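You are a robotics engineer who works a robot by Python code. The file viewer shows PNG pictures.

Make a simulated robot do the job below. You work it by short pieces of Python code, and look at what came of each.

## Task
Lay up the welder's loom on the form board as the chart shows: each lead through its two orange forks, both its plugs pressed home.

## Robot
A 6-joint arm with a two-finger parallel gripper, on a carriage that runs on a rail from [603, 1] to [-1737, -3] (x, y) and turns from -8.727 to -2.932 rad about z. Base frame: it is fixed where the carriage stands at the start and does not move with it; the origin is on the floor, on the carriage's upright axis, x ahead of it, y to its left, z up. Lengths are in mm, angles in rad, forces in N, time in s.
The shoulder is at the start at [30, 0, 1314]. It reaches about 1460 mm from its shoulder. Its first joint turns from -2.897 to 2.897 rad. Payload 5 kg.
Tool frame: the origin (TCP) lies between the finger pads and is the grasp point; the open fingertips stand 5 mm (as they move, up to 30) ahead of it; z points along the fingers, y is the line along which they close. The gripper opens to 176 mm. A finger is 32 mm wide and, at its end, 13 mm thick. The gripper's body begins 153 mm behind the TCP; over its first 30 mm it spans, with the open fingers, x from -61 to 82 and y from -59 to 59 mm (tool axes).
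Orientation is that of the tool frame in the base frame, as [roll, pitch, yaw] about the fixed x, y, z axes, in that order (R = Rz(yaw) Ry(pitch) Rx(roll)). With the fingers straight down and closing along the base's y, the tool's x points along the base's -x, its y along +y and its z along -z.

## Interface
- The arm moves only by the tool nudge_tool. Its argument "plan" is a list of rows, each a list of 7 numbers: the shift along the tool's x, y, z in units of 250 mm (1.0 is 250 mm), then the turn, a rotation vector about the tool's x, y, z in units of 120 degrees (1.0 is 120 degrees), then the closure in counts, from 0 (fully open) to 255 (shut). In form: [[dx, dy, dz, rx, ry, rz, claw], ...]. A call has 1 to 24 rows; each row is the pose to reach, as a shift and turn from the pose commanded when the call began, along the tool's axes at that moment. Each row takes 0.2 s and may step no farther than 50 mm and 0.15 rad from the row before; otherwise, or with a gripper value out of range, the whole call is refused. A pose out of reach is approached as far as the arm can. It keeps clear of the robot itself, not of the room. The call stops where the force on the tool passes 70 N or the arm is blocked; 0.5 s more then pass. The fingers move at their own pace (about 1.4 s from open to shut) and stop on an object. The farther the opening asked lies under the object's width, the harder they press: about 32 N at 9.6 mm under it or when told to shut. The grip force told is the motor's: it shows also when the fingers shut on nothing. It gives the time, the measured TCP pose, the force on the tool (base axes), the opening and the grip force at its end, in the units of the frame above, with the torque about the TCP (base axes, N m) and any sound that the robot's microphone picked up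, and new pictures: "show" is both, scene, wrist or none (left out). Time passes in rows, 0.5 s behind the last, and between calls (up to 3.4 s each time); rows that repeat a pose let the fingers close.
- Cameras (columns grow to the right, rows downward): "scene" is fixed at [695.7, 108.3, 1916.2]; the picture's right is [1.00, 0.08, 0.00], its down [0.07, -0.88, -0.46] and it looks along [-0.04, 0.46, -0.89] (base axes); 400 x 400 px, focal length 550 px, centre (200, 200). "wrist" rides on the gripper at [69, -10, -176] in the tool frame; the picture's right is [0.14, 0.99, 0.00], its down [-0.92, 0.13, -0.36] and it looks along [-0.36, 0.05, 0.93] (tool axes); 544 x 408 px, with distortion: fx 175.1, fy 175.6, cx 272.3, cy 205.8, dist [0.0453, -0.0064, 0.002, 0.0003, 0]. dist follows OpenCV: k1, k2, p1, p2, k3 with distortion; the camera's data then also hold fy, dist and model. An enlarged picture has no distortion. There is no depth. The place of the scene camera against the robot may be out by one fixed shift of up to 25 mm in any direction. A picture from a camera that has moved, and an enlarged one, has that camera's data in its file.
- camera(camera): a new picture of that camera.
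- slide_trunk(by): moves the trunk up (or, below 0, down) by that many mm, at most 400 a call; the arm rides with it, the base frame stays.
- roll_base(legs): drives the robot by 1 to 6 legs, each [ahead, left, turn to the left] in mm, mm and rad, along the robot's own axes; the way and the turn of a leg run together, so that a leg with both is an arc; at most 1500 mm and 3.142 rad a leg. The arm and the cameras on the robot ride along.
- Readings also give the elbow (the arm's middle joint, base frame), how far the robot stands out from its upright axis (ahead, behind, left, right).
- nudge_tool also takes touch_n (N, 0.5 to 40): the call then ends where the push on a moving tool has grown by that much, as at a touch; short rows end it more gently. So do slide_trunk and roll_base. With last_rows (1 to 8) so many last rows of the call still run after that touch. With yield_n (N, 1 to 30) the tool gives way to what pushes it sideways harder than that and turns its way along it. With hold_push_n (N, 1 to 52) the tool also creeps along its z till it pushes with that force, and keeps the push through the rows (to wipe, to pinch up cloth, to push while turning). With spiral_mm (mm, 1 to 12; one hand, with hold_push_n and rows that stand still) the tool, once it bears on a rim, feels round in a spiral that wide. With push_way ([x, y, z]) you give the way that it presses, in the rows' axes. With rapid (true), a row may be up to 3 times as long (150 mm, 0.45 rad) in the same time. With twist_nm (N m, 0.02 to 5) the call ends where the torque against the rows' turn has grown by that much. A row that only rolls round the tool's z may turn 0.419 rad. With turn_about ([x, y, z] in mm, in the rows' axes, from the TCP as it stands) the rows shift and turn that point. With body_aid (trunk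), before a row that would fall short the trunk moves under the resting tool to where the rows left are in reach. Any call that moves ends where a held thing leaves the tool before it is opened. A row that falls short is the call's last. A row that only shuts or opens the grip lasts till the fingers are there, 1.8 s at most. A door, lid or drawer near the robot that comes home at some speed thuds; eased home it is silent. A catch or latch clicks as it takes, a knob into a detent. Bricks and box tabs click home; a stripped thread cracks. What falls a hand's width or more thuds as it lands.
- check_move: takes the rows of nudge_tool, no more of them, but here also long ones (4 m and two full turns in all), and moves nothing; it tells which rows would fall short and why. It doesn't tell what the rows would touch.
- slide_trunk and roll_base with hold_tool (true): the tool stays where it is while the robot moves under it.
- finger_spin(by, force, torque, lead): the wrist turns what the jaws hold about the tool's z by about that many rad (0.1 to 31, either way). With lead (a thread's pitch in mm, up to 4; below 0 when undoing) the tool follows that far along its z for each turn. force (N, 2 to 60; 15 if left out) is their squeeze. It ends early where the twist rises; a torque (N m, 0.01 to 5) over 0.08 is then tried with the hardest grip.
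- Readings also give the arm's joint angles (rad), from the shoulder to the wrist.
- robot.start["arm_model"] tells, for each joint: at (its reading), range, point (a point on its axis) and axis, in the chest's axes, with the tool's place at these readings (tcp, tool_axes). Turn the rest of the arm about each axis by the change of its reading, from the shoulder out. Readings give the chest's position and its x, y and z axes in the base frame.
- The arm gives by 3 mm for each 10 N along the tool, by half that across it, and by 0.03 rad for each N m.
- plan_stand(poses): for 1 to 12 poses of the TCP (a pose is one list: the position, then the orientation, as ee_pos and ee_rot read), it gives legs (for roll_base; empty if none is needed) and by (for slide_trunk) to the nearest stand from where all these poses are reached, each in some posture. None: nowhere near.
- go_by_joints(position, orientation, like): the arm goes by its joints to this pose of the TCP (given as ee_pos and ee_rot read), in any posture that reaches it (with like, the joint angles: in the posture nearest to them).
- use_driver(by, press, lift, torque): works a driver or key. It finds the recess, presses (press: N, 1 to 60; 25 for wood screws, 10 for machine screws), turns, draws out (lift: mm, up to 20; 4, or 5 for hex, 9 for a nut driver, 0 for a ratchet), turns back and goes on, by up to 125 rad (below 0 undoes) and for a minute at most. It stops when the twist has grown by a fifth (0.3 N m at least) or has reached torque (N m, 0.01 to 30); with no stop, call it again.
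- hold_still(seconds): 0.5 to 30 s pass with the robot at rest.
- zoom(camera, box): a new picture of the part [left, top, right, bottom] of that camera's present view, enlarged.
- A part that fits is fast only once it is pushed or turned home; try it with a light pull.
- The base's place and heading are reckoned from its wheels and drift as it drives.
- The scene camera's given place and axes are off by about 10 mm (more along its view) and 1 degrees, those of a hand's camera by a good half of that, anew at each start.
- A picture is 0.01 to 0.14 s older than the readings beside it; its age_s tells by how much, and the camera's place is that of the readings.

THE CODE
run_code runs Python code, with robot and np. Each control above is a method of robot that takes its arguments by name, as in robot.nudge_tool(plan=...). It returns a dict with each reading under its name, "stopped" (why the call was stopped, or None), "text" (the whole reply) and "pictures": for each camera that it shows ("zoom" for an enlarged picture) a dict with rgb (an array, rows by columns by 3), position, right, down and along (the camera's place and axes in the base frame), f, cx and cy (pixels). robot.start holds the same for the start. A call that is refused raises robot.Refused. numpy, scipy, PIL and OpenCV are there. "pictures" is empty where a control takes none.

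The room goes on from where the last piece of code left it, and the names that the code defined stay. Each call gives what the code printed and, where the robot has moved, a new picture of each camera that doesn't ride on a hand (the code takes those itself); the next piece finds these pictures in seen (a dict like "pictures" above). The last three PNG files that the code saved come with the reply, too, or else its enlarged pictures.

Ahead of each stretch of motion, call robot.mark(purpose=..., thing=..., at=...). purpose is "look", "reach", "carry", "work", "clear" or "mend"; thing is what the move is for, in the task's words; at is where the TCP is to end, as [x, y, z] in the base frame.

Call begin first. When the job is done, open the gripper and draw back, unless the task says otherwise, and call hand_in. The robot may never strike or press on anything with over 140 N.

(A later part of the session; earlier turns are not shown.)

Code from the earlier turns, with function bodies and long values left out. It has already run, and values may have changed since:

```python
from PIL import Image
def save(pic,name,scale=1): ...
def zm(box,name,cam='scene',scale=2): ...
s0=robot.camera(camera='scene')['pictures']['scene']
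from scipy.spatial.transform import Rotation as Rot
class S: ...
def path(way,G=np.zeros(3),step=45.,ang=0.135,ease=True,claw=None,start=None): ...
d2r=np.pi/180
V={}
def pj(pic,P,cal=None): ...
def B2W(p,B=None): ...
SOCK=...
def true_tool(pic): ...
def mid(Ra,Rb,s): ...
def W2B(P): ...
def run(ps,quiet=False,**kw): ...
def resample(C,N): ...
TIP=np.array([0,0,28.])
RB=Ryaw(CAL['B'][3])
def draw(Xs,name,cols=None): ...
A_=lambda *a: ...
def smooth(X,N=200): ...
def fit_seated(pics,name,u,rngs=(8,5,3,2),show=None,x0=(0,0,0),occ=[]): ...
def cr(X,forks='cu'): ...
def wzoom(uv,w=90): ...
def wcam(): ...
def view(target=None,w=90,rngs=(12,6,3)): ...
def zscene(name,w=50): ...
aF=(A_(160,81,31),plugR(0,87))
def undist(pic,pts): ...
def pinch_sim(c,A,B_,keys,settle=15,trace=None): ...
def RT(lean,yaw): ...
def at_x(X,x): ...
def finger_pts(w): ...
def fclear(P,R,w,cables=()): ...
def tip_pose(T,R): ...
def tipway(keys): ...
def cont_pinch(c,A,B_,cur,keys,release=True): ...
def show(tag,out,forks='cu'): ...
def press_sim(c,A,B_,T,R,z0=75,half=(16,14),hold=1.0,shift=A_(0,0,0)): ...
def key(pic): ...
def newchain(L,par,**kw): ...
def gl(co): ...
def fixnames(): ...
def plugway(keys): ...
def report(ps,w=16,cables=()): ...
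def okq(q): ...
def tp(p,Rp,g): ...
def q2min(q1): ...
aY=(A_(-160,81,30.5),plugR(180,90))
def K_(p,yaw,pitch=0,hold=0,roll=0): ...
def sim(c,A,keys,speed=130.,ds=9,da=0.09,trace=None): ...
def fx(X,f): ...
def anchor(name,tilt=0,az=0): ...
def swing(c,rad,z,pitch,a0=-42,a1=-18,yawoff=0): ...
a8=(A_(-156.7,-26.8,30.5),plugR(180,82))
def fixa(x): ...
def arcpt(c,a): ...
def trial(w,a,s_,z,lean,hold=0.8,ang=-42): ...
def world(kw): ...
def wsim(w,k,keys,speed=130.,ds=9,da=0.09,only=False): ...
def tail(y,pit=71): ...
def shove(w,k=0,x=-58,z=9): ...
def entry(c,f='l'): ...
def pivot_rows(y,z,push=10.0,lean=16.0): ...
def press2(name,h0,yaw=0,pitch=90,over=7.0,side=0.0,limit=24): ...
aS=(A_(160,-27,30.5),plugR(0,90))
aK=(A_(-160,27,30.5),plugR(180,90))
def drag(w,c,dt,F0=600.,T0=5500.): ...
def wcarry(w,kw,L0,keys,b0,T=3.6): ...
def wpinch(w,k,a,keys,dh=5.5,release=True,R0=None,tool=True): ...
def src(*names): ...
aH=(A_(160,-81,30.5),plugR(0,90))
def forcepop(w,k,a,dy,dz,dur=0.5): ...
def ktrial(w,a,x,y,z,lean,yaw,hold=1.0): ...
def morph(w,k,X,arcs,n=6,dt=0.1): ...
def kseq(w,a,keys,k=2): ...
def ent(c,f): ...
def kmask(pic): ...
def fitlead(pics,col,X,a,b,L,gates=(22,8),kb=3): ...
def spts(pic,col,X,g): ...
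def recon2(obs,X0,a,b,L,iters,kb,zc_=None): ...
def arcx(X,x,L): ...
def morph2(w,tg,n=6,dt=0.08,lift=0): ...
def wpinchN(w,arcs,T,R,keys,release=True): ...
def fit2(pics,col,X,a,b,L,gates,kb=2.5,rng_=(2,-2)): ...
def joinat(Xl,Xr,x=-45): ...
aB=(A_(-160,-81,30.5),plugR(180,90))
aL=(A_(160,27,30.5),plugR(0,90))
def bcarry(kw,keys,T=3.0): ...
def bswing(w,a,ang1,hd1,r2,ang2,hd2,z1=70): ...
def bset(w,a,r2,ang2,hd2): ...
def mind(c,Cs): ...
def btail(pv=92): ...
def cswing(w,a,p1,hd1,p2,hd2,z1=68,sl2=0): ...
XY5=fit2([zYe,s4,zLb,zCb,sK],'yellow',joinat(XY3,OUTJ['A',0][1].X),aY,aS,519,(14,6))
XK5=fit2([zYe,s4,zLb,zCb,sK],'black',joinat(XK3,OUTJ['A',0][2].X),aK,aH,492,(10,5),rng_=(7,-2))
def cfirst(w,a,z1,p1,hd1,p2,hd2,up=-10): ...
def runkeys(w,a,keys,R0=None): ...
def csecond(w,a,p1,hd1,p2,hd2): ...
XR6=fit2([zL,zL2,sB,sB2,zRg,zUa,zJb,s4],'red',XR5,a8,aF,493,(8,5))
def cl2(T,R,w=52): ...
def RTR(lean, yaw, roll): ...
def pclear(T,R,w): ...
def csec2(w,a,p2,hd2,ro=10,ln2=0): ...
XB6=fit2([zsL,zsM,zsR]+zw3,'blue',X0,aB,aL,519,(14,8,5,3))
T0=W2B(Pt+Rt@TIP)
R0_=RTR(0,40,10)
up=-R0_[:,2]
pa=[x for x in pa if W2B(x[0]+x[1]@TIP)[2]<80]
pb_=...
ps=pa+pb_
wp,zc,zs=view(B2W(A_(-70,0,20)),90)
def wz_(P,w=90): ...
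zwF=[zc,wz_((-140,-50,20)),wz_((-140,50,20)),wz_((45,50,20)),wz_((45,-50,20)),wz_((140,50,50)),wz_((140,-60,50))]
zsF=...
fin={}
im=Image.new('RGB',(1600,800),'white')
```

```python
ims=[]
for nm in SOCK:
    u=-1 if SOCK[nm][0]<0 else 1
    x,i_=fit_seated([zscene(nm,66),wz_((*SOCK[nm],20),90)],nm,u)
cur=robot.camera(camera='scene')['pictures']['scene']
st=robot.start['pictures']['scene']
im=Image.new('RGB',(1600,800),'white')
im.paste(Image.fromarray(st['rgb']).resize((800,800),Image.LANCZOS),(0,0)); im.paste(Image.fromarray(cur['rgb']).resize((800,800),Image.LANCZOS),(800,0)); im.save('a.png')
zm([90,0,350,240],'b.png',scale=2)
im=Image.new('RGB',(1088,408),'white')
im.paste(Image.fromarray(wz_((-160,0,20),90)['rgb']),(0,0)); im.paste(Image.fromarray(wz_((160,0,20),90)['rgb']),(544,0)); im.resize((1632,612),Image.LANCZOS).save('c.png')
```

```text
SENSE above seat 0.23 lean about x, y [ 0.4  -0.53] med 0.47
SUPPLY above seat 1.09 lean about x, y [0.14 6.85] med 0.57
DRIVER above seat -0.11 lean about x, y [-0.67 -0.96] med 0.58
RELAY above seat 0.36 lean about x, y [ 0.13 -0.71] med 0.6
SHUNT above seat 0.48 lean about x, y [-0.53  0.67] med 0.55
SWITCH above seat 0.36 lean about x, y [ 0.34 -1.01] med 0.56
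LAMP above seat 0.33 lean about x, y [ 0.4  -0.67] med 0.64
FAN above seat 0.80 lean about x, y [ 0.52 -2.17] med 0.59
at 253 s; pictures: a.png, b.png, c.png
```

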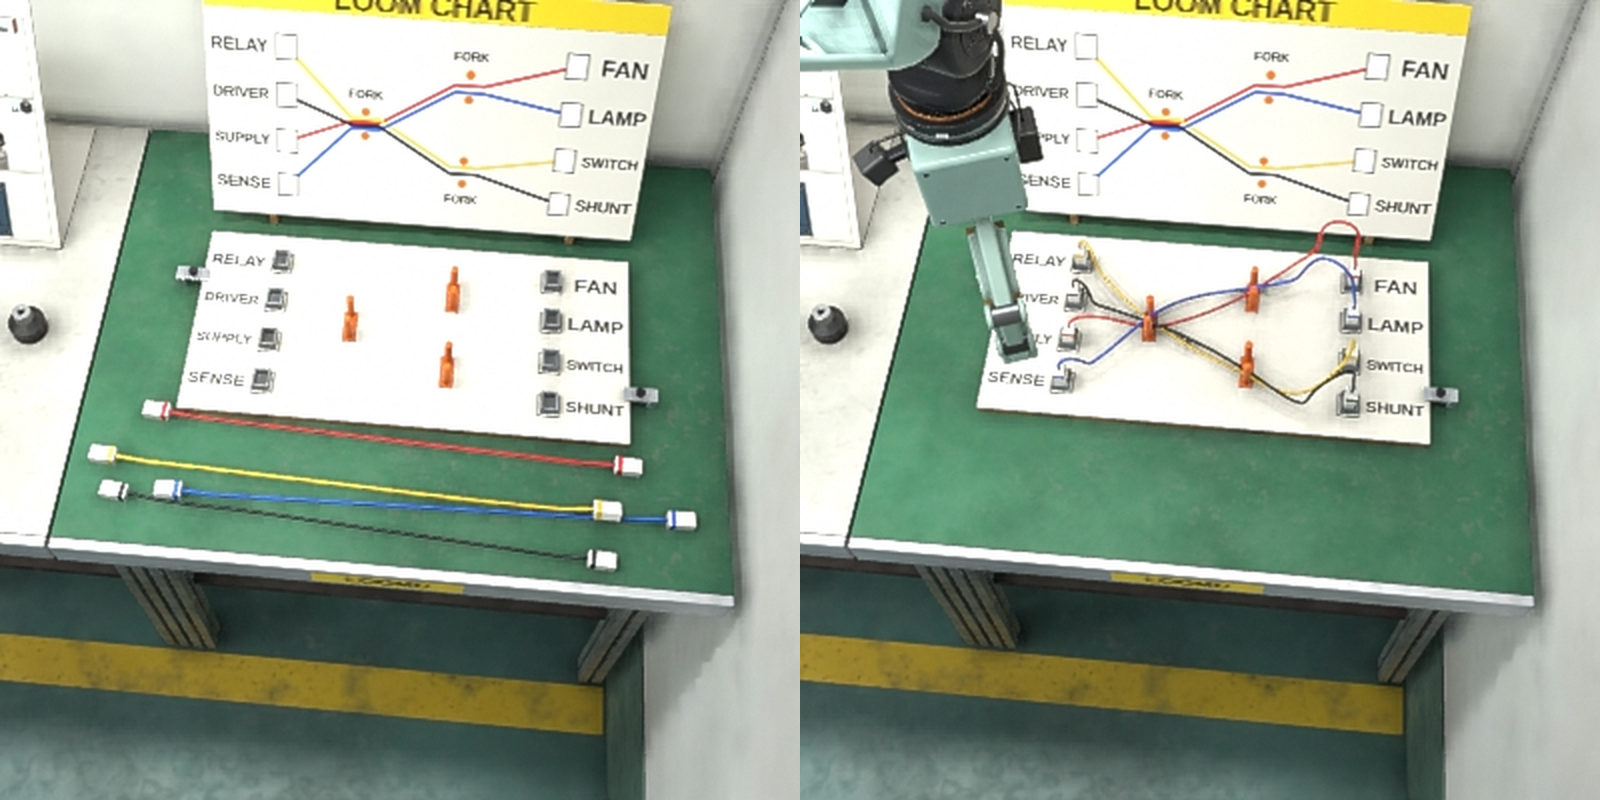

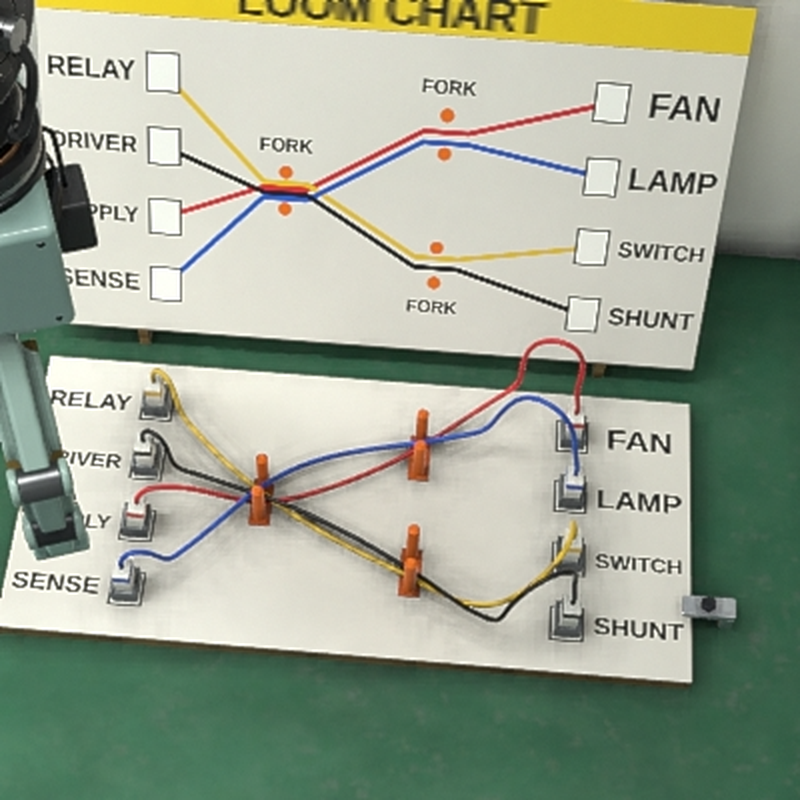

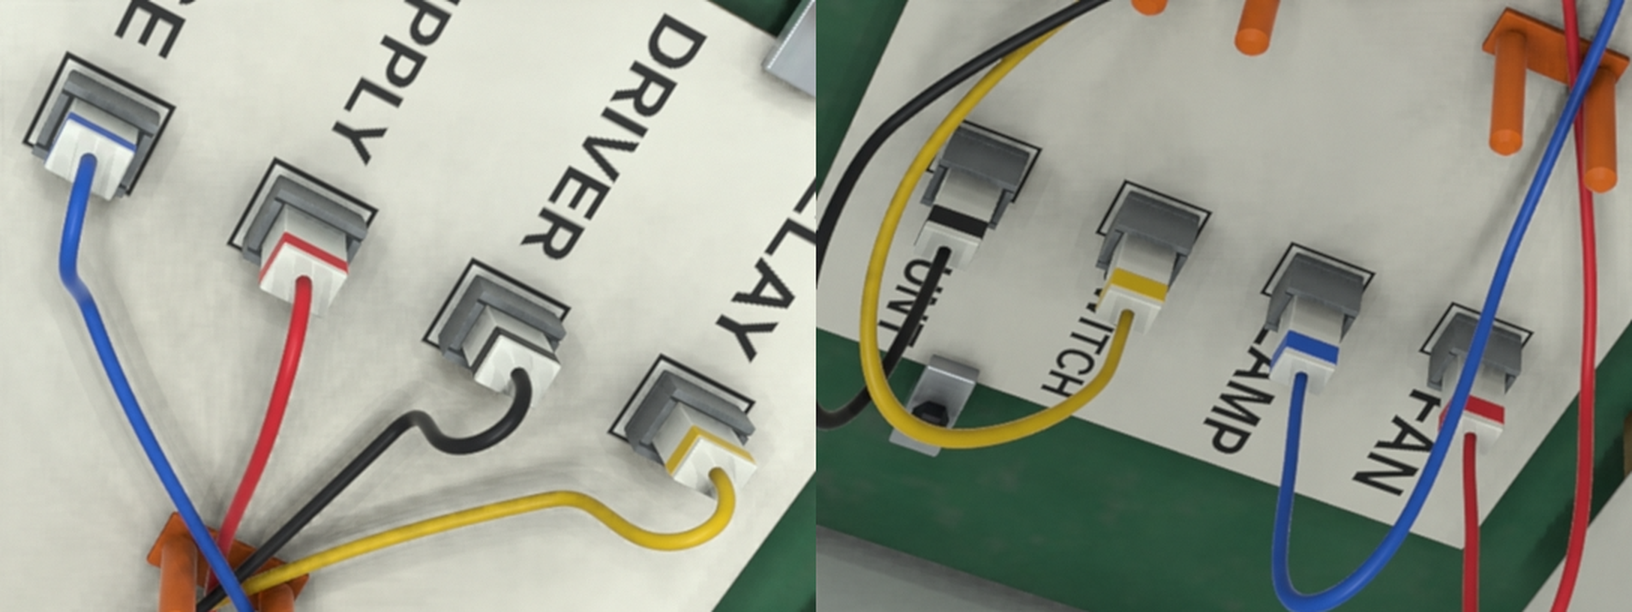

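```python
def inpic(p_,nm):
    uv=pj(p_,B2W((*SOCK[nm],20)))[0]; return 60<uv[0]<p_['rgb'].shape[1]-60 and 60<uv[1]<p_['rgb'].shape[0]-60
ks=sorted(V)[-7:]
for nm in ('SUPPLY','SENSE','DRIVER'):
    pics=[]
    for k in ks:
        c_=[p_ for p_ in V[k]['z'] if inpic(p_,nm)]
        if c_: pics.append(max(c_,key=lambda p_:p_['f']))
    print(len(pics),end=' ')
    x,ims=fit_seated(pics+[zscene(nm,66)],nm,-1,x0=(0,0,0.11) if nm=='SUPPLY' else (0,0,0))
    if nm=='SUPPLY':
        im=Image.new('RGB',(2000,1000),'white')
        for i,m in enumerate(ims[:8]): im.paste(m,(500*(i%4),500*(i//4)))
        im.resize((1600,800)).save('a.png')
print(S.log[0].keys())
for r_ in S.log:
    P=W2B(A_(*r_['ee_pos'])) if 'ee_pos' in r_ else None
    if P is not None and abs(P[0]+160)<45 and abs(P[1]+27)<12 and P[2]<75: print({k:(np.round(v,1).tolist() if k in('time','force','ee_force') else v) for k,v in r_.items() if k not in('pictures','text','elbow','chest','joint angles') and not k.startswith('joints') and 'stand' not in k and 'chest' not in k},P.round(1))
```

```text
6 SUPPLY above seat 1.26 lean about x, y [0.38 6.63] med 0.57
6 SENSE above seat 0.26 lean about x, y [ 0.47 -0.76] med 0.68
6 DRIVER above seat 0.00 lean about x, y [-0.47 -0.97] med 0.67
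dict_keys(['stopped', 'text', 'time_s', 'ee_pos', 'ee_rot', 'force', 'wrist_torque', 'width', 'grip_force', 'joint angles', 'elbow', "joints allow a turn about the tool's z of", 'trunk travel left (down, up)', 'robot x, y, heading', 'stands out', 'chest position', 'chest axes', 'pictures'])
{'stopped': None, 'time_s': 12.9, 'ee_pos': [472.1, 736.5, 884.1], 'ee_rot': [-3.141, 0.786, -3.14], 'force': [0.6, 0.1, -0.3], 'wrist_torque': [0.06, 0.01, -0.01], 'width': 16.1, 'grip_force': 31.3, 'trunk travel left (down, up)': [-281.0, 69.0], 'robot x, y, heading': [2.2, -0.7, -0.001]} [-189.6  -26.9   50.7]
{'stopped': "stopped in row 9: the force on the tool changed by as much as was asked; the commanded pose now lies on the row's line, as far along as the tool got", 'time_s': 15.2, 'ee_pos': [473.9, 735.5, 871.2], 'ee_rot': [-3.141, 0.801, -3.141], 'force': [-2.7, 0.0, 0.1], 'wrist_torque': [-0.02, 0.08, -0.03], 'width': 16.1, 'grip_force': 32.0, 'trunk travel left (down, up)': [-281.0, 69.0], 'robot x, y, heading': [2.2, -0.7, -0.001], 'stopped in row 9': "the force on the tool changed by as much as was asked; the commanded pose now lies on the row's line, as far along as the tool got"} [-187.8  -27.9   37.8]
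{'stopped': None, 'time_s': 17.1, 'ee_pos': [473.6, 736.3, 866.6], 'ee_rot': [3.14, 0.813, 3.138], 'force': [-7.0, -5.5, 17.8], 'wrist_torque': [0.0, -0.29, -0.07], 'width': 16.1, 'grip_force': 31.6, 'trunk travel left (down, up)': [-281.0, 69.0], 'robot x, y, heading': [2.2, -0.7, -0.001], 'heard': 'snap'} [-188.1  -27.1   33.2]
{'stopped': None, 'time_s': 18.0, 'ee_pos': [474.0, 737.2, 866.9], 'ee_rot': [-3.14, 0.796, 3.14], 'force': [-1.5, -0.2, -8.3], 'wrist_torque': [0.17, 0.15, 0.15], 'width': 16.1, 'grip_force': 32.3, 'trunk travel left (down, up)': [-281.0, 69.0], 'robot x, y, heading': [2.3, -0.7, -0.001]} [-187.7  -26.2   33.5]
{'stopped': None, 'time_s': 19.1, 'ee_pos': [473.9, 735.4, 867.6], 'ee_rot': [3.137, 0.798, -3.141], 'force': [0.2, -0.4, 0.1], 'mean force': [-0.43, 0.13, 0.2], 'wrist_torque': [0.02, 0.05, 0.0], 'width': 28.8, 'grip_force': 0.1, 'trunk travel left (down, up)': [-281.0, 69.0], 'robot x, y, heading': [2.2, -0.7, -0.001]} [-187.8  -28.    34.2]
at 253 s; pictures: a.png
```

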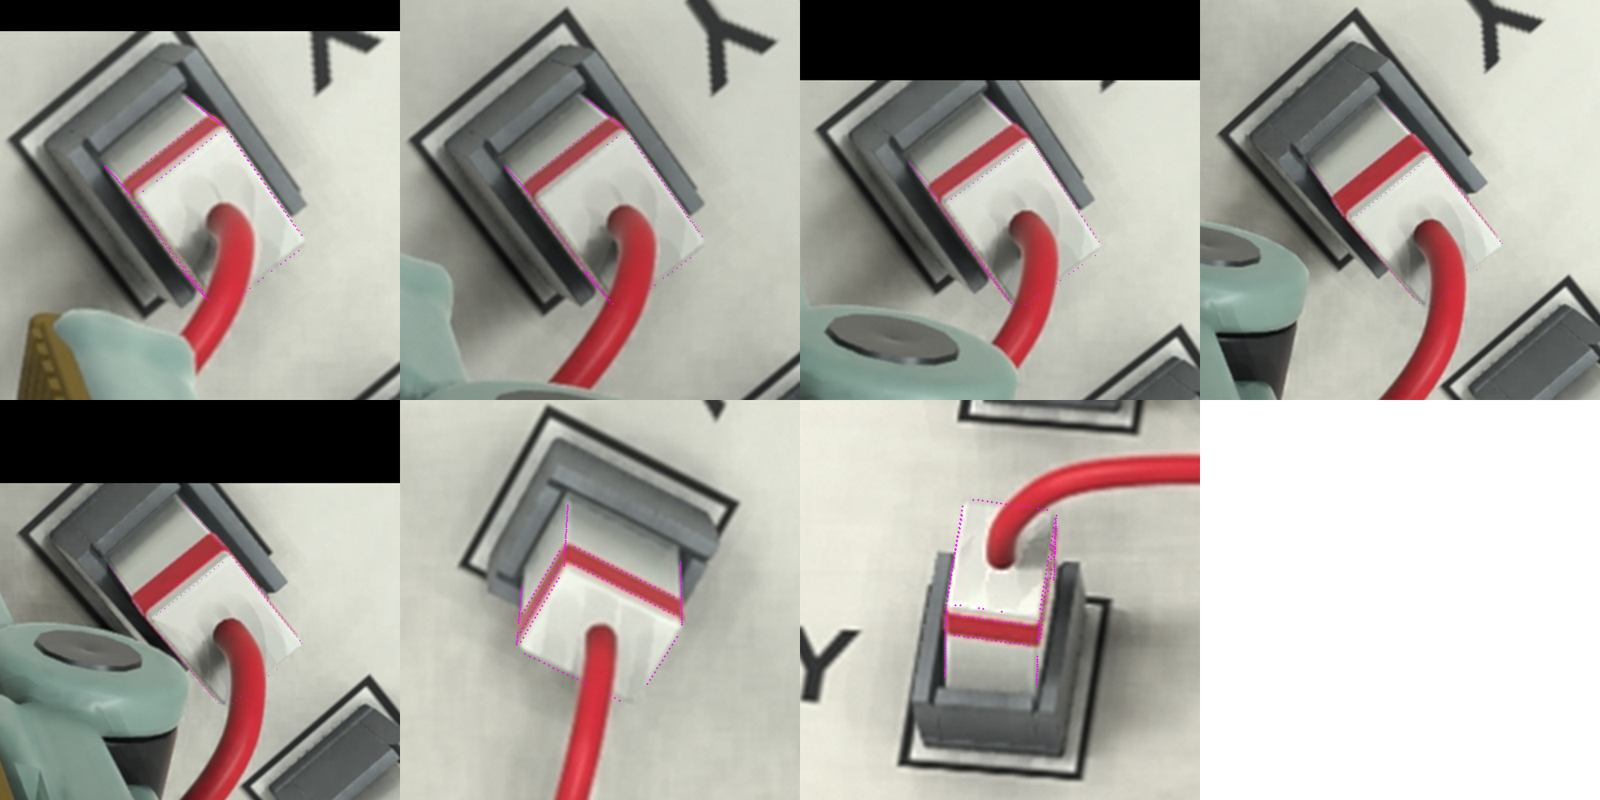

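```python
for k in sorted(V):
    v=V[k]; t=v['r']['time_s']
    if t<17: continue
    c_=[p_ for p_ in v['z'] if 'dist' not in p_ and inpic(p_,'SUPPLY') and np.linalg.norm(p_['position']-B2W((*SOCK['SUPPLY'],20)))<380]
    if not c_: continue
    print(k,t,round(np.linalg.norm(c_[0]['position']-B2W((*SOCK['SUPPLY'],20)))),end=' ')
    try: fit_seated([max(c_,key=lambda p_:p_['f'])],'SUPPLY',-1,x0=(0.5,0,0.08))
    except Exception as e: print('x')
print()
for r_ in S.log:
    if r_.get('heard'): print(r_['time_s'],r_['heard'],W2B(A_(*r_['ee_pos'])).round(1),r_['force'])
```

```text
7 17.1 221 SUPPLY above seat 0.16 lean about x, y [-1.16 -0.96] med 0.71
8 18.0 220 SUPPLY above seat 0.27 lean about x, y [-1.26  0.41] med 0.66
17 64.5 339 SUPPLY above seat 2.95 lean about x, y [-0.56  9.87] med 0.23
18 66.7 256 SUPPLY above seat -0.48 lean about x, y [-0.72  4.02] med 0.59
19 70.3 199 SUPPLY above seat -0.93 lean about x, y [-0.52  1.6 ] med 0.75
20 71.7 237 SUPPLY above seat -0.99 lean about x, y [-0.05  3.72] med 0.38
21 75.3 275 SUPPLY above seat -0.30 lean about x, y [-2.54  7.09] med 0.45
23 78.2 277 SUPPLY above seat 1.64 lean about x, y [4.   3.47] med 0.62
24 86.8 277 SUPPLY above seat 1.56 lean about x, y [3.59 5.39] med 0.52
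25 90.4 248 SUPPLY above seat 0.87 lean about x, y [-0.13  6.92] med 0.77
26 92.8 241 SUPPLY above seat 0.83 lean about x, y [-0.97  6.72] med 0.55
27 93.8 242 SUPPLY above seat 0.82 lean about x, y [-0.94  6.65] med 0.56
28 97.8 280 SUPPLY above seat -1.51 lean about x, y [1.16 6.77] med 0.6
29 100.4 222 SUPPLY above seat -0.58 lean about x, y [1.56 6.88] med 0.37
37 125.7 301 SUPPLY above seat -1.60 lean about x, y [-4.34  8.24] med 0.65
38 127.9 280 SUPPLY above seat 1.52 lean about x, y [1.94 6.55] med 0.71
39 131.8 232 SUPPLY above seat 0.87 lean about x, y [-0.52  7.04] med 0.97
40 135.6 226 SUPPLY above seat 1.04 lean about x, y [-1.51  5.86] med 0.64
41 136.8 226 SUPPLY above seat 1.05 lean about x, y [-1.52  5.84] med 0.64
42 140.8 259 SUPPLY above seat -0.05 lean about x, y [0.12 6.82] med 0.76
43 144.0 196 SUPPLY above seat -1.98 lean about x, y [3.06 8.28] med 0.52
65 200.0 294 SUPPLY above seat 1.85 lean about x, y [1.91 7.68] med 0.46
66 202.3 266 SUPPLY above seat 0.67 lean about x, y [-0.81  6.47] med 0.59
67 205.8 237 SUPPLY above seat 0.82 lean about x, y [0.48 6.34] med 0.54
68 208.5 230 SUPPLY above seat -0.19 lean about x, y [-3.51  4.28] med 0.73
69 209.4 231 SUPPLY above seat -0.35 lean about x, y [-3.72  4.81] med 0.74
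76 234.6 371 SUPPLY above seat -0.27 lean about x, y [-1.99  4.39] med 0.85
81 246.2 292 SUPPLY above seat 3.61 lean about x, y [2.47 8.6 ] med 0.68
82 247.8 267 SUPPLY above seat 3.07 lean about x, y [2.87 8.39] med 0.61
83 248.7 246 SUPPLY above seat 1.88 lean about x, y [1.05 7.21] med 0.64
84 249.9 213 SUPPLY above seat 1.80 lean about x, y [1.2  6.73] med 0.3
85 251.1 215 SUPPLY above seat 1.84 lean about x, y [1.31 6.66] med 0.3
86 253.4 371 SUPPLY above seat 0.01 lean about x, y [-0.18  7.64] med 0.57

17.1 snap [-188.1  -27.1   33.2] [-7.0, -5.5, 17.8]
60.1 snap [180.7  80.3  42.5] [2.0, 3.6, 12.2]
92.8 snap [-187.9   80.5   34.9] [-6.9, 0.2, 21.4]
120.1 snap [180.1 -26.2  40.7] [-3.1, -5.8, 16.2]
134.5 snap [-188.    25.7   36.1] [-3.9, 2.0, 15.7]
165.1 snap [179.6 -81.2  44.8] [-0.2, -2.2, 19.3]
208.5 snap [-188.3  -81.4   33.5] [-4.8, 2.4, 20.5]
229.9 snap [181.9  26.6  42.2] [-1.4, -0.5, 18.2]
at 253 s; pictures: none, as the robot has not moved
```

```python
import io,contextlib
for nm,t0_ in (('SENSE',208),('DRIVER',134),('RELAY',92),('FAN',60)):
    u=-1 if SOCK[nm][0]<0 else 1
    for k in sorted(V):
        v=V[k]; t=v['r']['time_s']
        if t<t0_: continue
        c_=[p_ for p_ in v['z'] if 'dist' not in p_ and inpic(p_,nm) and np.linalg.norm(p_['position']-B2W((*SOCK[nm],20)))<290]
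        if not c_: continue
        print(k,t,round(np.linalg.norm(c_[0]['position']-B2W((*SOCK[nm],20)))),end=' ')
        try: fit_seated([max(c_,key=lambda p_:p_['f'])],nm,u)
        except Exception as e: print('x')
for r_ in S.log:
    if 128<r_['time_s']<142 or 202<r_['time_s']<212 or 88<r_['time_s']<97: print(r_['time_s'],W2B(A_(*r_['ee_pos'])).round(1),r_['ee_rot'],r_['force'],r_['width'],r_.get('heard'),(r_['stopped'] or '')[:50])
```

```text
68 208.5 222 SENSE above seat -2.00 lean about x, y [-0.48  9.25] med 0.62
69 209.4 221 SENSE above seat -1.87 lean about x, y [-0.45 10.3 ] med 0.52
81 246.2 280 SENSE above seat -1.56 lean about x, y [ 0.03 -1.92] med 0.71
82 247.8 254 SENSE above seat -2.58 lean about x, y [-0.12 -2.42] med 0.54
83 248.7 230 SENSE above seat -3.83 lean about x, y [-0.87 -3.09] med 0.65
84 249.9 191 SENSE above seat -2.33 lean about x, y [-1.25 -1.65] med 0.47
85 251.1 194 SENSE above seat -2.11 lean about x, y [-1.16 -1.6 ] med 0.49
40 135.6 222 DRIVER above seat 1.00 lean about x, y [-1.98  0.59] med 0.77
41 136.8 223 DRIVER above seat -0.24 lean about x, y [-2.04 -0.55] med 0.77
42 140.8 255 DRIVER above seat -0.76 lean about x, y [-0.02 -0.34] med 0.23
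43 144.0 189 DRIVER above seat 0.12 lean about x, y [ 0.73 -1.06] med 0.38
67 205.8 257 DRIVER above seat 0.01 lean about x, y [-0.26 -0.63] med 0.91
68 208.5 251 DRIVER above seat -0.25 lean about x, y [-2.25 -5.96] med 0.78
69 209.4 251 DRIVER above seat -0.38 lean about x, y [-2.75 -5.44] med 0.74
82 247.8 289 DRIVER above seat 1.42 lean about x, y [ 1.36 -0.48] med 0.74
83 248.7 272 DRIVER above seat 0.90 lean about x, y [ 1.12 -0.63] med 0.63
84 249.9 244 DRIVER above seat 1.35 lean about x, y [ 2.44 -0.39] med 0.33
85 251.1 246 DRIVER above seat 1.34 lean about x, y [ 2.39 -0.4 ] med 0.37
26 92.8 222 RELAY above seat -2.68 lean about x, y [-2.   11.02] med 0.83
27 93.8 222 RELAY above seat -0.43 lean about x, y [-1.73  1.51] med 0.95
28 97.8 259 RELAY above seat 2.69 lean about x, y [-0.69  0.88] med 0.22
29 100.4 190 RELAY above seat 1.52 lean about x, y [-1.4  -1.42] med 0.26
39 131.8 236 RELAY above seat -0.20 lean about x, y [-1.95  0.78] med 0.75
40 135.6 231 RELAY above seat 0.00 lean about x, y [-1.95 -0.02] med 0.57
41 136.8 232 RELAY above seat 1.45 lean about x, y [-0.84 -5.58] med 0.78
42 140.8 262 RELAY above seat 4.78 lean about x, y [2.5  0.23] med 0.47
43 144.0 196 RELAY above seat -0.22 lean about x, y [ 2.1 -0.6] med 0.61
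67 205.8 286 RELAY above seat 0.27 lean about x, y [-0.25 -0.89] med 0.73
68 208.5 280 RELAY above seat -0.94 lean about x, y [-4.56 -1.61] med 0.94
69 209.4 281 RELAY above seat -1.03 lean about x, y [-4.76 -1.37] med 1.01
84 249.9 283 RELAY above seat 0.27 lean about x, y [-0.18 -0.47] med 0.57
85 251.1 284 RELAY above seat 0.27 lean about x, y [-0.17 -0.41] med 0.57
15 60.1 209 FAN above seat -1.26 lean about x, y [-1.65 -1.08] med 0.5
16 61.1 211 FAN above seat -0.57 lean about x, y [-1.36 -1.53] med 0.57
32 113.3 255 FAN above seat -0.48 lean about x, y [-1.45 -1.51] med 0.63
33 115.2 243 FAN above seat 0.67 lean about x, y [ 1.24 -2.98] med 0.44
34 117.5 250 FAN above seat 2.10 lean about x, y [ 1.59 -1.88] med 0.52
35 120.1 240 FAN above seat 2.62 lean about x, y [ 4.5  -1.89] med 0.55
36 121.0 240 FAN above seat 1.81 lean about x, y [ 1.48 -1.95] med 0.48
46 159.0 288 FAN above seat -0.67 lean about x, y [-2.84 -1.53] med 0.5
47 160.8 280 FAN above seat -1.52 lean about x, y [-3.31 -3.37] med 0.79
48 162.5 282 FAN above seat -0.62 lean about x, y [-2.91 -1.69] med 0.45
49 165.1 271 FAN above seat -0.58 lean about x, y [-3.01 -1.53] med 0.57
50 166.1 272 FAN above seat -0.57 lean about x, y [-3.05 -1.59] med 0.57
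53 174.9 271 FAN above seat -0.24 lean about x, y [-2.11 -0.61] med 0.75
56 184.7 224 FAN above seat -0.44 lean about x, y [-0.48  0.08] med 0.42
57 185.9 223 FAN above seat -1.62 lean about x, y [-3.49  0.35] med 0.66
62 194.7 264 FAN above seat -0.44 lean about x, y [-2.4   0.18] med 0.75
63 195.7 264 FAN above seat -0.61 lean about x, y [-2.58 -0.21] med 0.85
72 223.7 239 FAN above seat 0.62 lean about x, y [-2.54 -0.49] med 0.82
73 225.6 225 FAN above seat 1.82 lean about x, y [ 0.23 -2.89] med 0.31
74 227.2 235 FAN above seat 2.26 lean about x, y [ 1.29 -1.9 ] med 0.59
75 230.9 222 FAN above seat 6.73 lean about x, y [ 4.23 -1.03] med 0.41
78 241.1 231 FAN above seat -0.14 lean about x, y [-1.16 -0.27] med 0.57
79 242.3 232 FAN above seat 0.74 lean about x, y [-1.01 -3.03] med 0.22
90.4 [-187.4   81.1   53.9] [3.139, 0.787, -3.139] [0.1, 0.0, 0.4] 16.3 None 
92.8 [-187.9   80.5   34.9] [3.134, 0.797, -3.14] [-6.9, 0.2, 21.4] 16.3 snap 
93.8 [-189.4   80.1   36.4] [3.137, 0.782, -3.137] [-1.9, 4.2, -2.4] 16.3 None 
94.9 [-186.6   79.5   34.8] [-3.139, 0.783, -3.138] [0.2, -0.4, 0.1] 28.7 None 
131.8 [-187.2   27.1   51.3] [3.138, 0.77, -3.141] [0.9, -0.7, -0.2] 16.0 None 
134.5 [-188.    25.7   36.1] [3.141, 0.803, -3.136] [-3.9, 2.0, 15.7] 16.0 snap 
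135.6 [-187.2   26.2   37.1] [3.138, 0.783, -3.135] [1.3, 2.9, -7.5] 16.0 None 
136.8 [-188.8   26.5   35.5] [3.138, 0.807, -3.138] [-4.1, 2.0, 19.9] 16.0 None 
138.1 [-188.2   25.5   36.7] [3.138, 0.795, -3.136] [0.0, -0.1, 0.1] 28.8 None 
140.8 [-107.3   -3.7   93.3] [3.142, -0.07, 2.548] [-0.1, 0.3, 0.5] 22.8 None 
202.3 [-223.9 -215.3   21.1] [3.14, -0.786, -3.138] [0.2, -0.2, 0.9] 15.8 None 
205.8 [-187.4  -81.1   50.5] [3.14, 0.782, -3.138] [-1.1, -0.5, -1.0] 15.8 None 
208.5 [-188.3  -81.4   33.5] [3.142, 0.799, 3.142] [-4.8, 2.4, 20.5] 15.8 snap 
209.4 [-189.2  -82.2   34.4] [-3.138, 0.779, -3.135] [0.4, 2.8, -7.1] 15.8 None 
211.4 [-207.2 -107.7   80.8] [3.139, 0.787, 3.138] [-0.3, 0.3, -0.1] 29.0 None
at 253 s; pictures: none, as the robot has not moved
```

```python
CAB=[resample(smooth(fin[c]),160) for c in ('red','yellow','black','blue')]
ln=6.7; dirp=A_(np.sin(ln*d2r),0,np.cos(ln*d2r)); nose=A_(-160,-27,8.2); Rg=RT(ln,0); print(Rg[:,2],dirp)
Tg=nose+12.5*dirp; Tpre=nose+42*dirp
S.off=(A_(2.0,-1.5,0.8),np.eye(3))
ps=path(tipway([((-165,-38,112),RT(4,5)),(nose+68*dirp,Rg),(Tpre,Rg)]),G=TIP,step=24,ang=0.1,claw=211)
report(ps,30,CAB)
for w_ in (30,16): print(pclear(Tg,Rg,w_), pclear(A_(-160,-27,19),RT(0,0),w_))
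```

```text
[-0.12  0.   -0.99] [0.12 0.   0.99]
[-193.  -64.  157.] 43 {'chart': 224, 'wall': 446, 'posts': 162, 'board': 157, 'table': 169} {'cab0': 113.6, 'cab1': 153.5, 'cab2': 131.0, 'cab3': 107.6} [-0.28  1.85  0.01  0.83  0.96]
[-181.  -53.  141.] 86 {'chart': 207, 'wall': 429, 'posts': 139, 'board': 141, 'table': 153} {'cab0': 92.9, 'cab1': 131.4, 'cab2': 108.4, 'cab3': 89.8} [-0.26  1.83  0.04  0.83  1.  ]
[-170.  -43.  123.] 129 {'chart': 190, 'wall': 413, 'posts': 117, 'board': 122, 'table': 134} {'cab0': 72.0, 'cab1': 110.5, 'cab2': 85.7, 'cab3': 71.9} [-0.24  1.8   0.07  0.83  1.05]
[-161.  -35.  104.] 172 {'chart': 174, 'wall': 399, 'posts': 95, 'board': 103, 'table': 115} {'cab0': 51.6, 'cab1': 91.2, 'cab2': 63.5, 'cab3': 55.0} [-0.22  1.78  0.1   0.82  1.07]
[-153.  -28.   83.] 211 {'chart': 159, 'wall': 385, 'posts': 76, 'board': 82, 'table': 94} {'cab0': 32.2, 'cab1': 74.5, 'cab2': 42.3, 'cab3': 39.3} [-0.2   1.77  0.14  0.81  1.08]
[-153.  -27.   60.] 211 {'chart': 150, 'wall': 384, 'posts': 65, 'board': 58, 'table': 70} {'cab0': 12.2, 'cab1': 58.7, 'cab2': 23.2, 'cab3': 23.0} [-0.2   1.78  0.16  0.78  1.07]
[-155.  -27.   50.] 211 {'chart': 147, 'wall': 386, 'posts': 65, 'board': 48, 'table': 60} {'cab0': 8.9, 'cab1': 53.0, 'cab2': 16.8, 'cab3': 18.6} [-0.2   1.79  0.16  0.76  1.07]
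every row is in reach
{'posts': 62.1, 'board': 18.7, 'cab0': 9.0, 'cab1': 44.8, 'cab2': 11.9, 'cab3': 12.7, 'plugs': 4.0} {'posts': 67.8, 'board': 19.0, 'cab0': 10.2, 'cab1': 45.8, 'cab2': 12.8, 'cab3': 12.3, 'plugs': 4.0}
{'posts': 62.4, 'board': 18.7, 'cab0': 2.3, 'cab1': 50.1, 'cab2': 18.3, 'cab3': 17.8, 'plugs': -3.0} {'posts': 68.0, 'board': 19.0, 'cab0': 3.5, 'cab1': 51.1, 'cab2': 18.5, 'cab3': 17.6, 'plugs': -3.0}
at 253 s; pictures: scene
```

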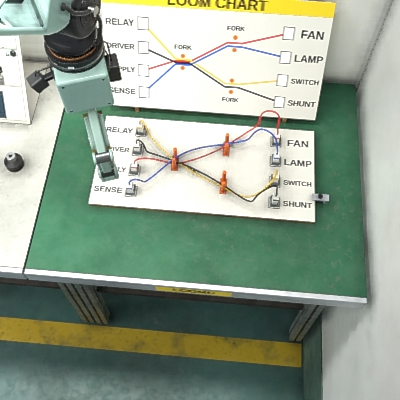

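```python
ps=[(P,R,211) for P,R,c in ps]
robot.mark(purpose='mend',thing='red plug in SUPPLY',at=[float(x) for x in tip_pose(Tg,Rg)[0]])
r=run(ps)
wp,zc,zs=view(B2W(A_(-158,-27,25)),90)
Pt,Rt=true_tool(wp); print(W2B(Pt+Rt@TIP))
x,ims=fit_seated([zc]+[p_ for k in sorted(V)[-5:-1] for p_ in V[k]['z'] if inpic(p_,'SUPPLY')][:4],'SUPPLY',-1,x0=(1,0,0.11))
Rp=Rot.from_rotvec([x[1],x[2],0]).as_matrix(); top=A_(-160,-27,7.1+x[0])+23.5*Rp[:,2]
print('top in tool',(B2W(top)-Pt)@Rt,'axis in tool',(RB@Rp[:,2])@Rt)
save(zc,'c.png',2); save(wzoom((270,205),200),'b.png',2); ims[0].save('a.png')
```

```text
t 255.2 pos [510.1, 735.0, 910.5] rot [-3.142, -0.118, -3.137] F [-0.2, 0.3, 0.5] M [0.01, 0.0, 0.0] w 30.0 gf 0.1 q [-0.195, 0.646, 0.0, 1.787, 0.157, 0.761, 1.065] | stopped: None
    {"joints allow a turn about the tool's z of": [1.92, -4.014]}
   off cmd [ 2.26 -2.92  0.17] [0.02 0.06 0.18]
view: n 633 med 0.2 inl 0.85 dv [ 1.14  1.19 -0.67  1.93 -1.5   1.71]
true-cmd [ 1.92 -1.72 -0.12] [-0.4   2.25  2.74] true-read [-0.34  1.19 -0.28]
[-155.24  -27.24   49.  ]
SUPPLY above seat 1.08 lean about x, y [0.04 6.7 ] med 0.51
top in tool [-0.08  0.24 45.6 ] axis in tool [ 0. -0. -1.]
at 255 s; pictures: scene, c.png, b.png, a.png
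```

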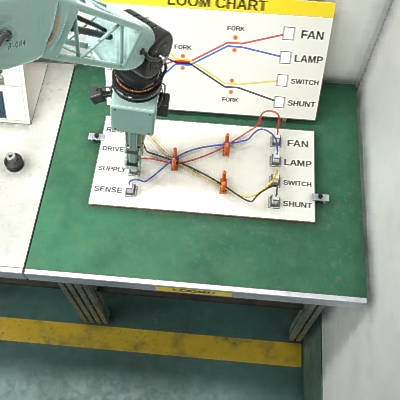

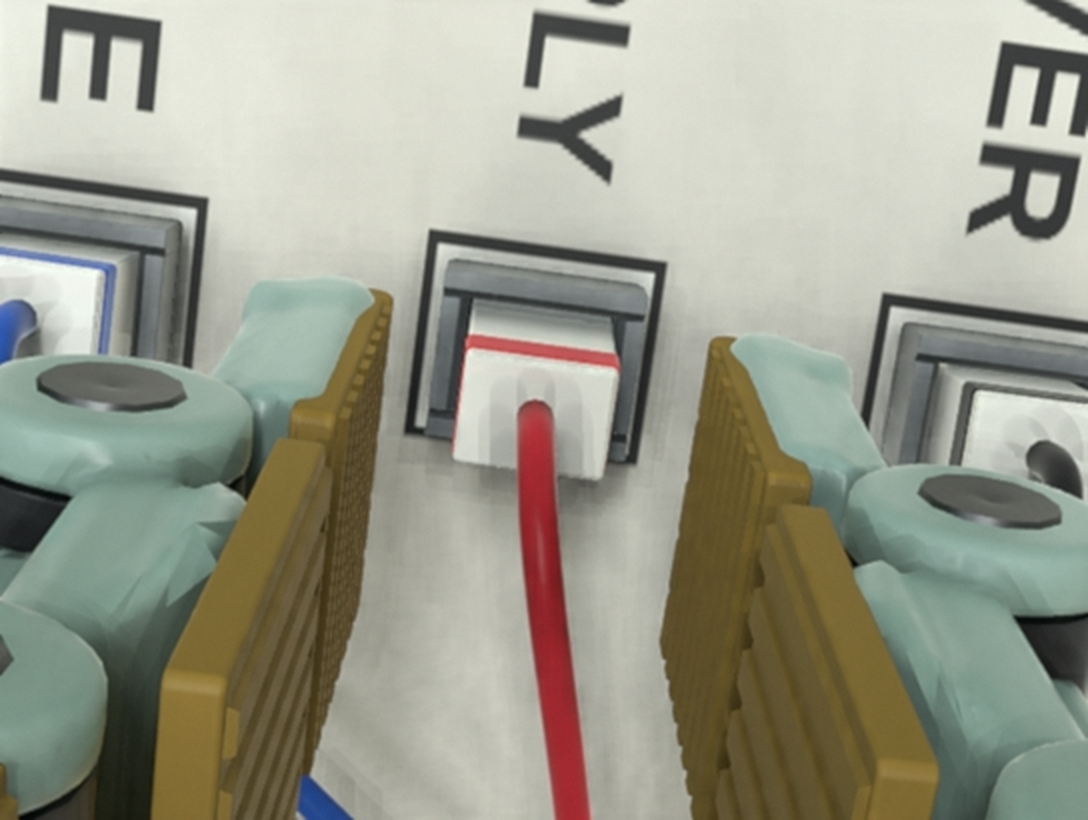

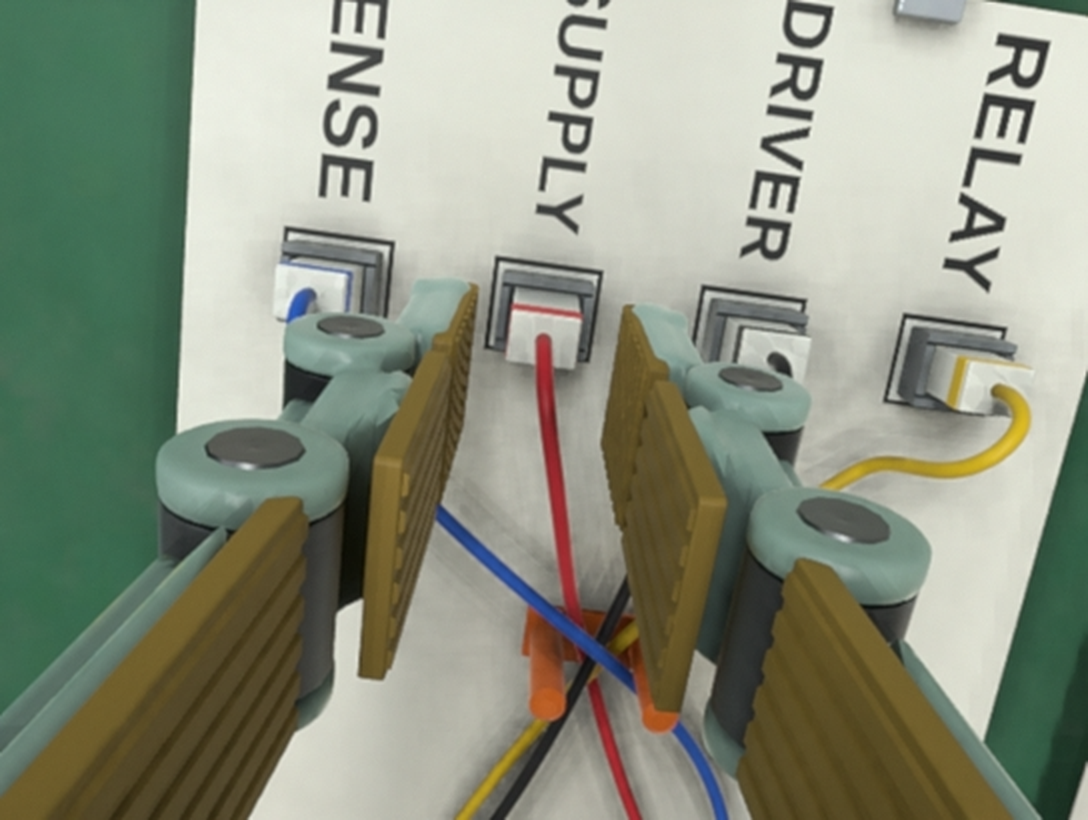

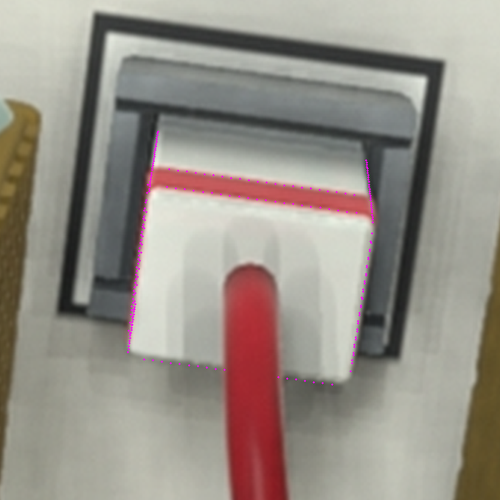

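```python
P1=S.P+S.R@A_(0,0.2,29)
robot.mark(purpose='mend',thing='red plug in SUPPLY',at=[float(x) for x in P1])
r=run(path([(P1,S.R)],step=16)+[(P1,S.R,255)]*3)
wp,zc,zs=view(B2W(A_(-158,-27,25)),90)
Pt,Rt=true_tool(wp); print(W2B(Pt+Rt@TIP))
save(zc,'c.png',2)
```

```text
t 257.0 pos [505.4, 737.7, 881.5] rot [-3.138, -0.118, 3.138] F [-1.0, -1.5, -0.5] M [0.0, 0.06, -0.01] w 15.9 gf 31.4 q [-0.201, 0.675, 0.0, 1.803, 0.166, 0.716, 1.068] | stopped: None
    {'mean force': [0.02, -1.04, 0.01], "joints allow a turn about the tool's z of": [1.92, -4.014]}
   off cmd [ 0.94 -0.41 -0.03] [-0.2   0.06 -0.26]
view: n 320 med 0.11 inl 0.91 dv [-0.42  0.86 -1.1   1.32  5.66  1.32]
true-cmd [ 1.34 -1.27  1.42] [ 2.1  -0.13 -6.35] true-read [ 0.39 -0.86  1.45]
[-159.14  -26.49   21.73]
at 257 s; pictures: scene, c.png
```

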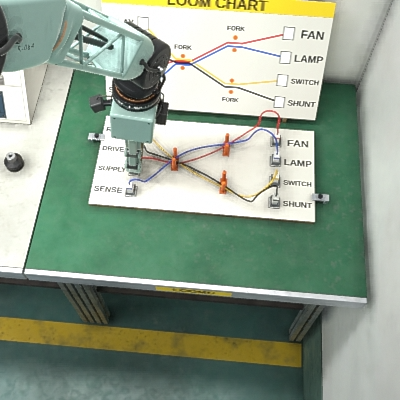

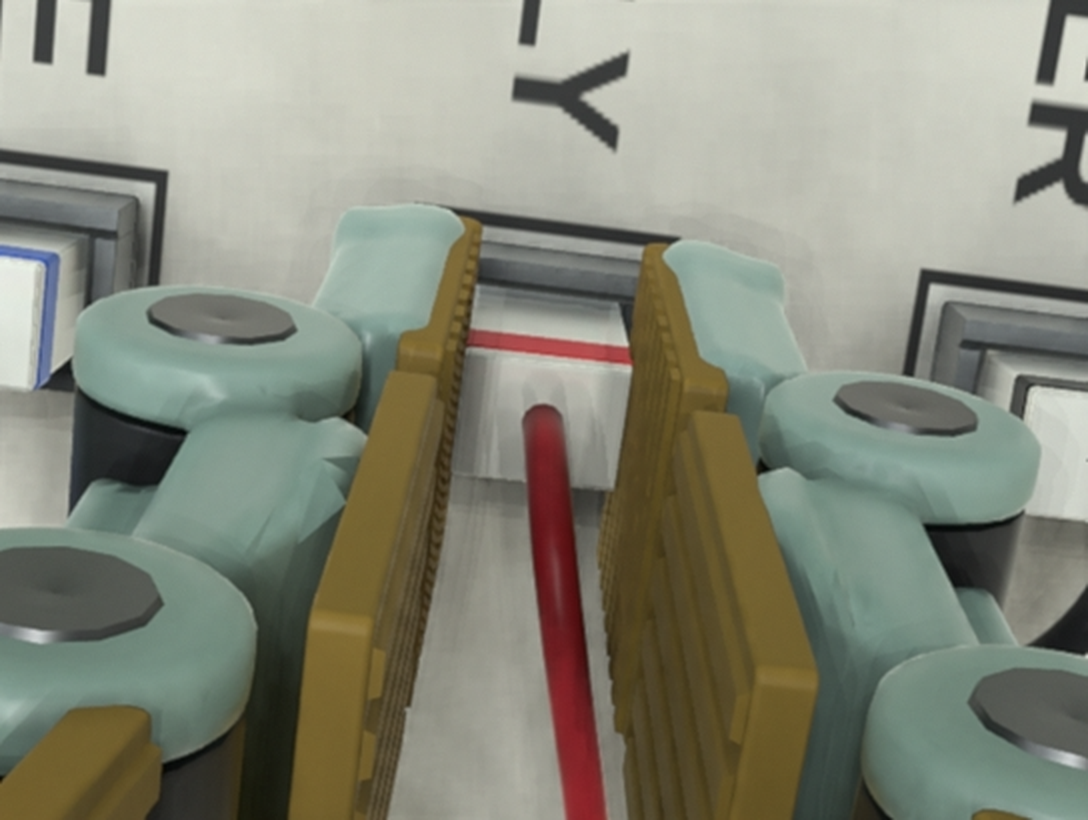

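```python
G=A_(0,0,40.); Gw=S.P+S.R@G; R1=RB@RT(0,0)
def at(dz,R): return (Gw+A_(0,0,-dz)-R@G,R,255)
ps=[at(0.6,mid(S.R,R1,0.35)),at(1.3,mid(S.R,R1,0.7)),at(2.0,R1)]+[at(d,R1) for d in (3.2,4.4,5.6,6.6,7.6,7.6)]
robot.mark(purpose='mend',thing='red plug in SUPPLY',at=[float(x) for x in ps[-1][0]])
r=run(ps,touch_n=22)
print(r.get('heard'))
wp,zc,zs=view(B2W(A_(-158,-27,25)),90)
Pt,Rt=true_tool(wp); print(W2B(Pt+Rt@TIP))
x,ims=fit_seated([zc],'SUPPLY',-1)
save(zc,'c.png',2); ims[0].save('a.png')
```

```text
t 259.0 pos [500.6, 736.4, 881.5] rot [3.139, 0.001, -3.141] F [-1.1, -4.5, 17.7] M [-0.09, 0.08, 0.03] w 15.9 gf 31.7 q [-0.255, 0.658, 0.0, 1.841, 0.002, 0.642, 1.244] | stopped: None
    {"joints allow a turn about the tool's z of": [1.745, -4.189]}
   off cmd [ 0.81 -1.7   7.3 ] [ 0.15 -0.06 -0.04]
None
view: n 526 med 0.31 inl 0.73 dv [ 0.83 -0.69  0.01 -3.09 -0.21  1.12]
true-cmd [ 1.14 -1.18  8.1 ] [ 2.19 -2.32 -1.23] true-read [0.33 0.52 0.81]
[-160.68  -26.42   20.9 ]
SUPPLY above seat -4.75 lean about x, y [-2.5   4.27] med 0.56
at 259 s; pictures: scene, c.png, a.png
```

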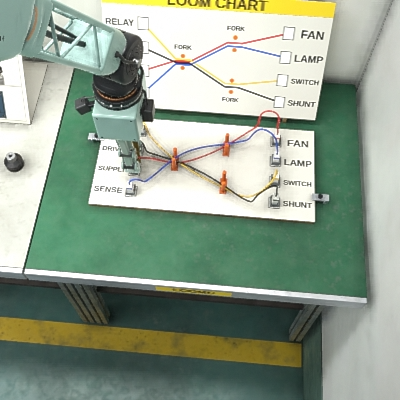

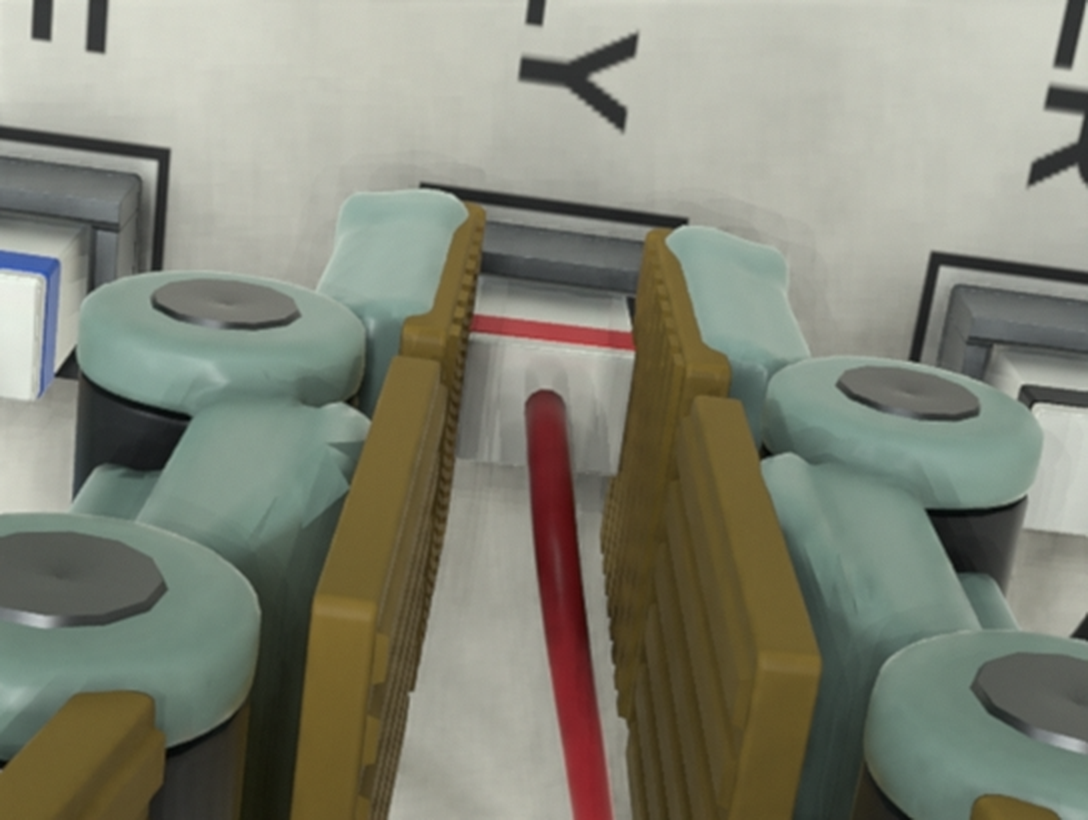

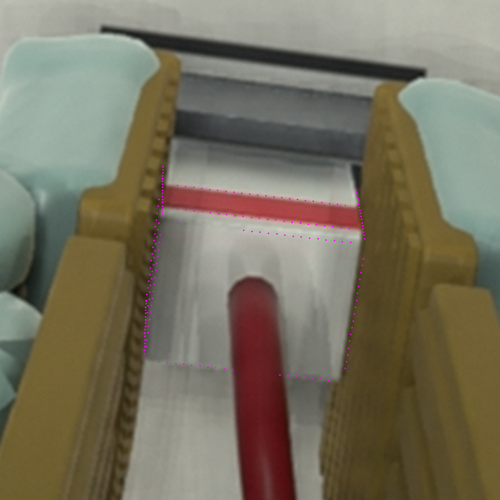

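```python
Pp=S.P.copy()
ps=[(Pp+A_(0,-0.5,dz),S.R,255) for dz in (4,7.5,9.3,9.3,9.3)]
robot.mark(purpose='mend',thing='red plug in SUPPLY',at=[float(x) for x in ps[-1][0]])
r=run(ps)
print(r.get('heard'))
wp,zc,zs=view(B2W(A_(-158,-27,25)),90)
Pt,Rt=true_tool(wp); print(W2B(Pt+Rt@TIP))
save(zc,'c.png',2)
```

```text
t 260.1 pos [500.8, 736.3, 881.8] rot [3.14, -0.006, -3.139] F [-2.7, 0.4, -4.2] M [0.06, 0.23, 0.02] w 15.9 gf 31.3 q [-0.251, 0.656, 0.0, 1.843, 0.009, 0.642, 1.236] | stopped: None
    {'mean force': [-0.96, 1.36, -4.69], "joints allow a turn about the tool's z of": [1.745, -4.189]}
   off cmd [ 1.01 -1.3  -1.7 ] [0.09 0.34 0.07]
None
view: n 617 med 0.44 inl 0.78 dv [-0.7  -1.08 -1.44 -5.56  3.32  1.85]
true-cmd [ 1.22 -1.15 -1.1 ] [ 7.58 -1.59 -0.37] true-read [0.21 0.16 0.61]
[-160.62  -26.74   21.  ]
at 260 s; pictures: scene, c.png
```

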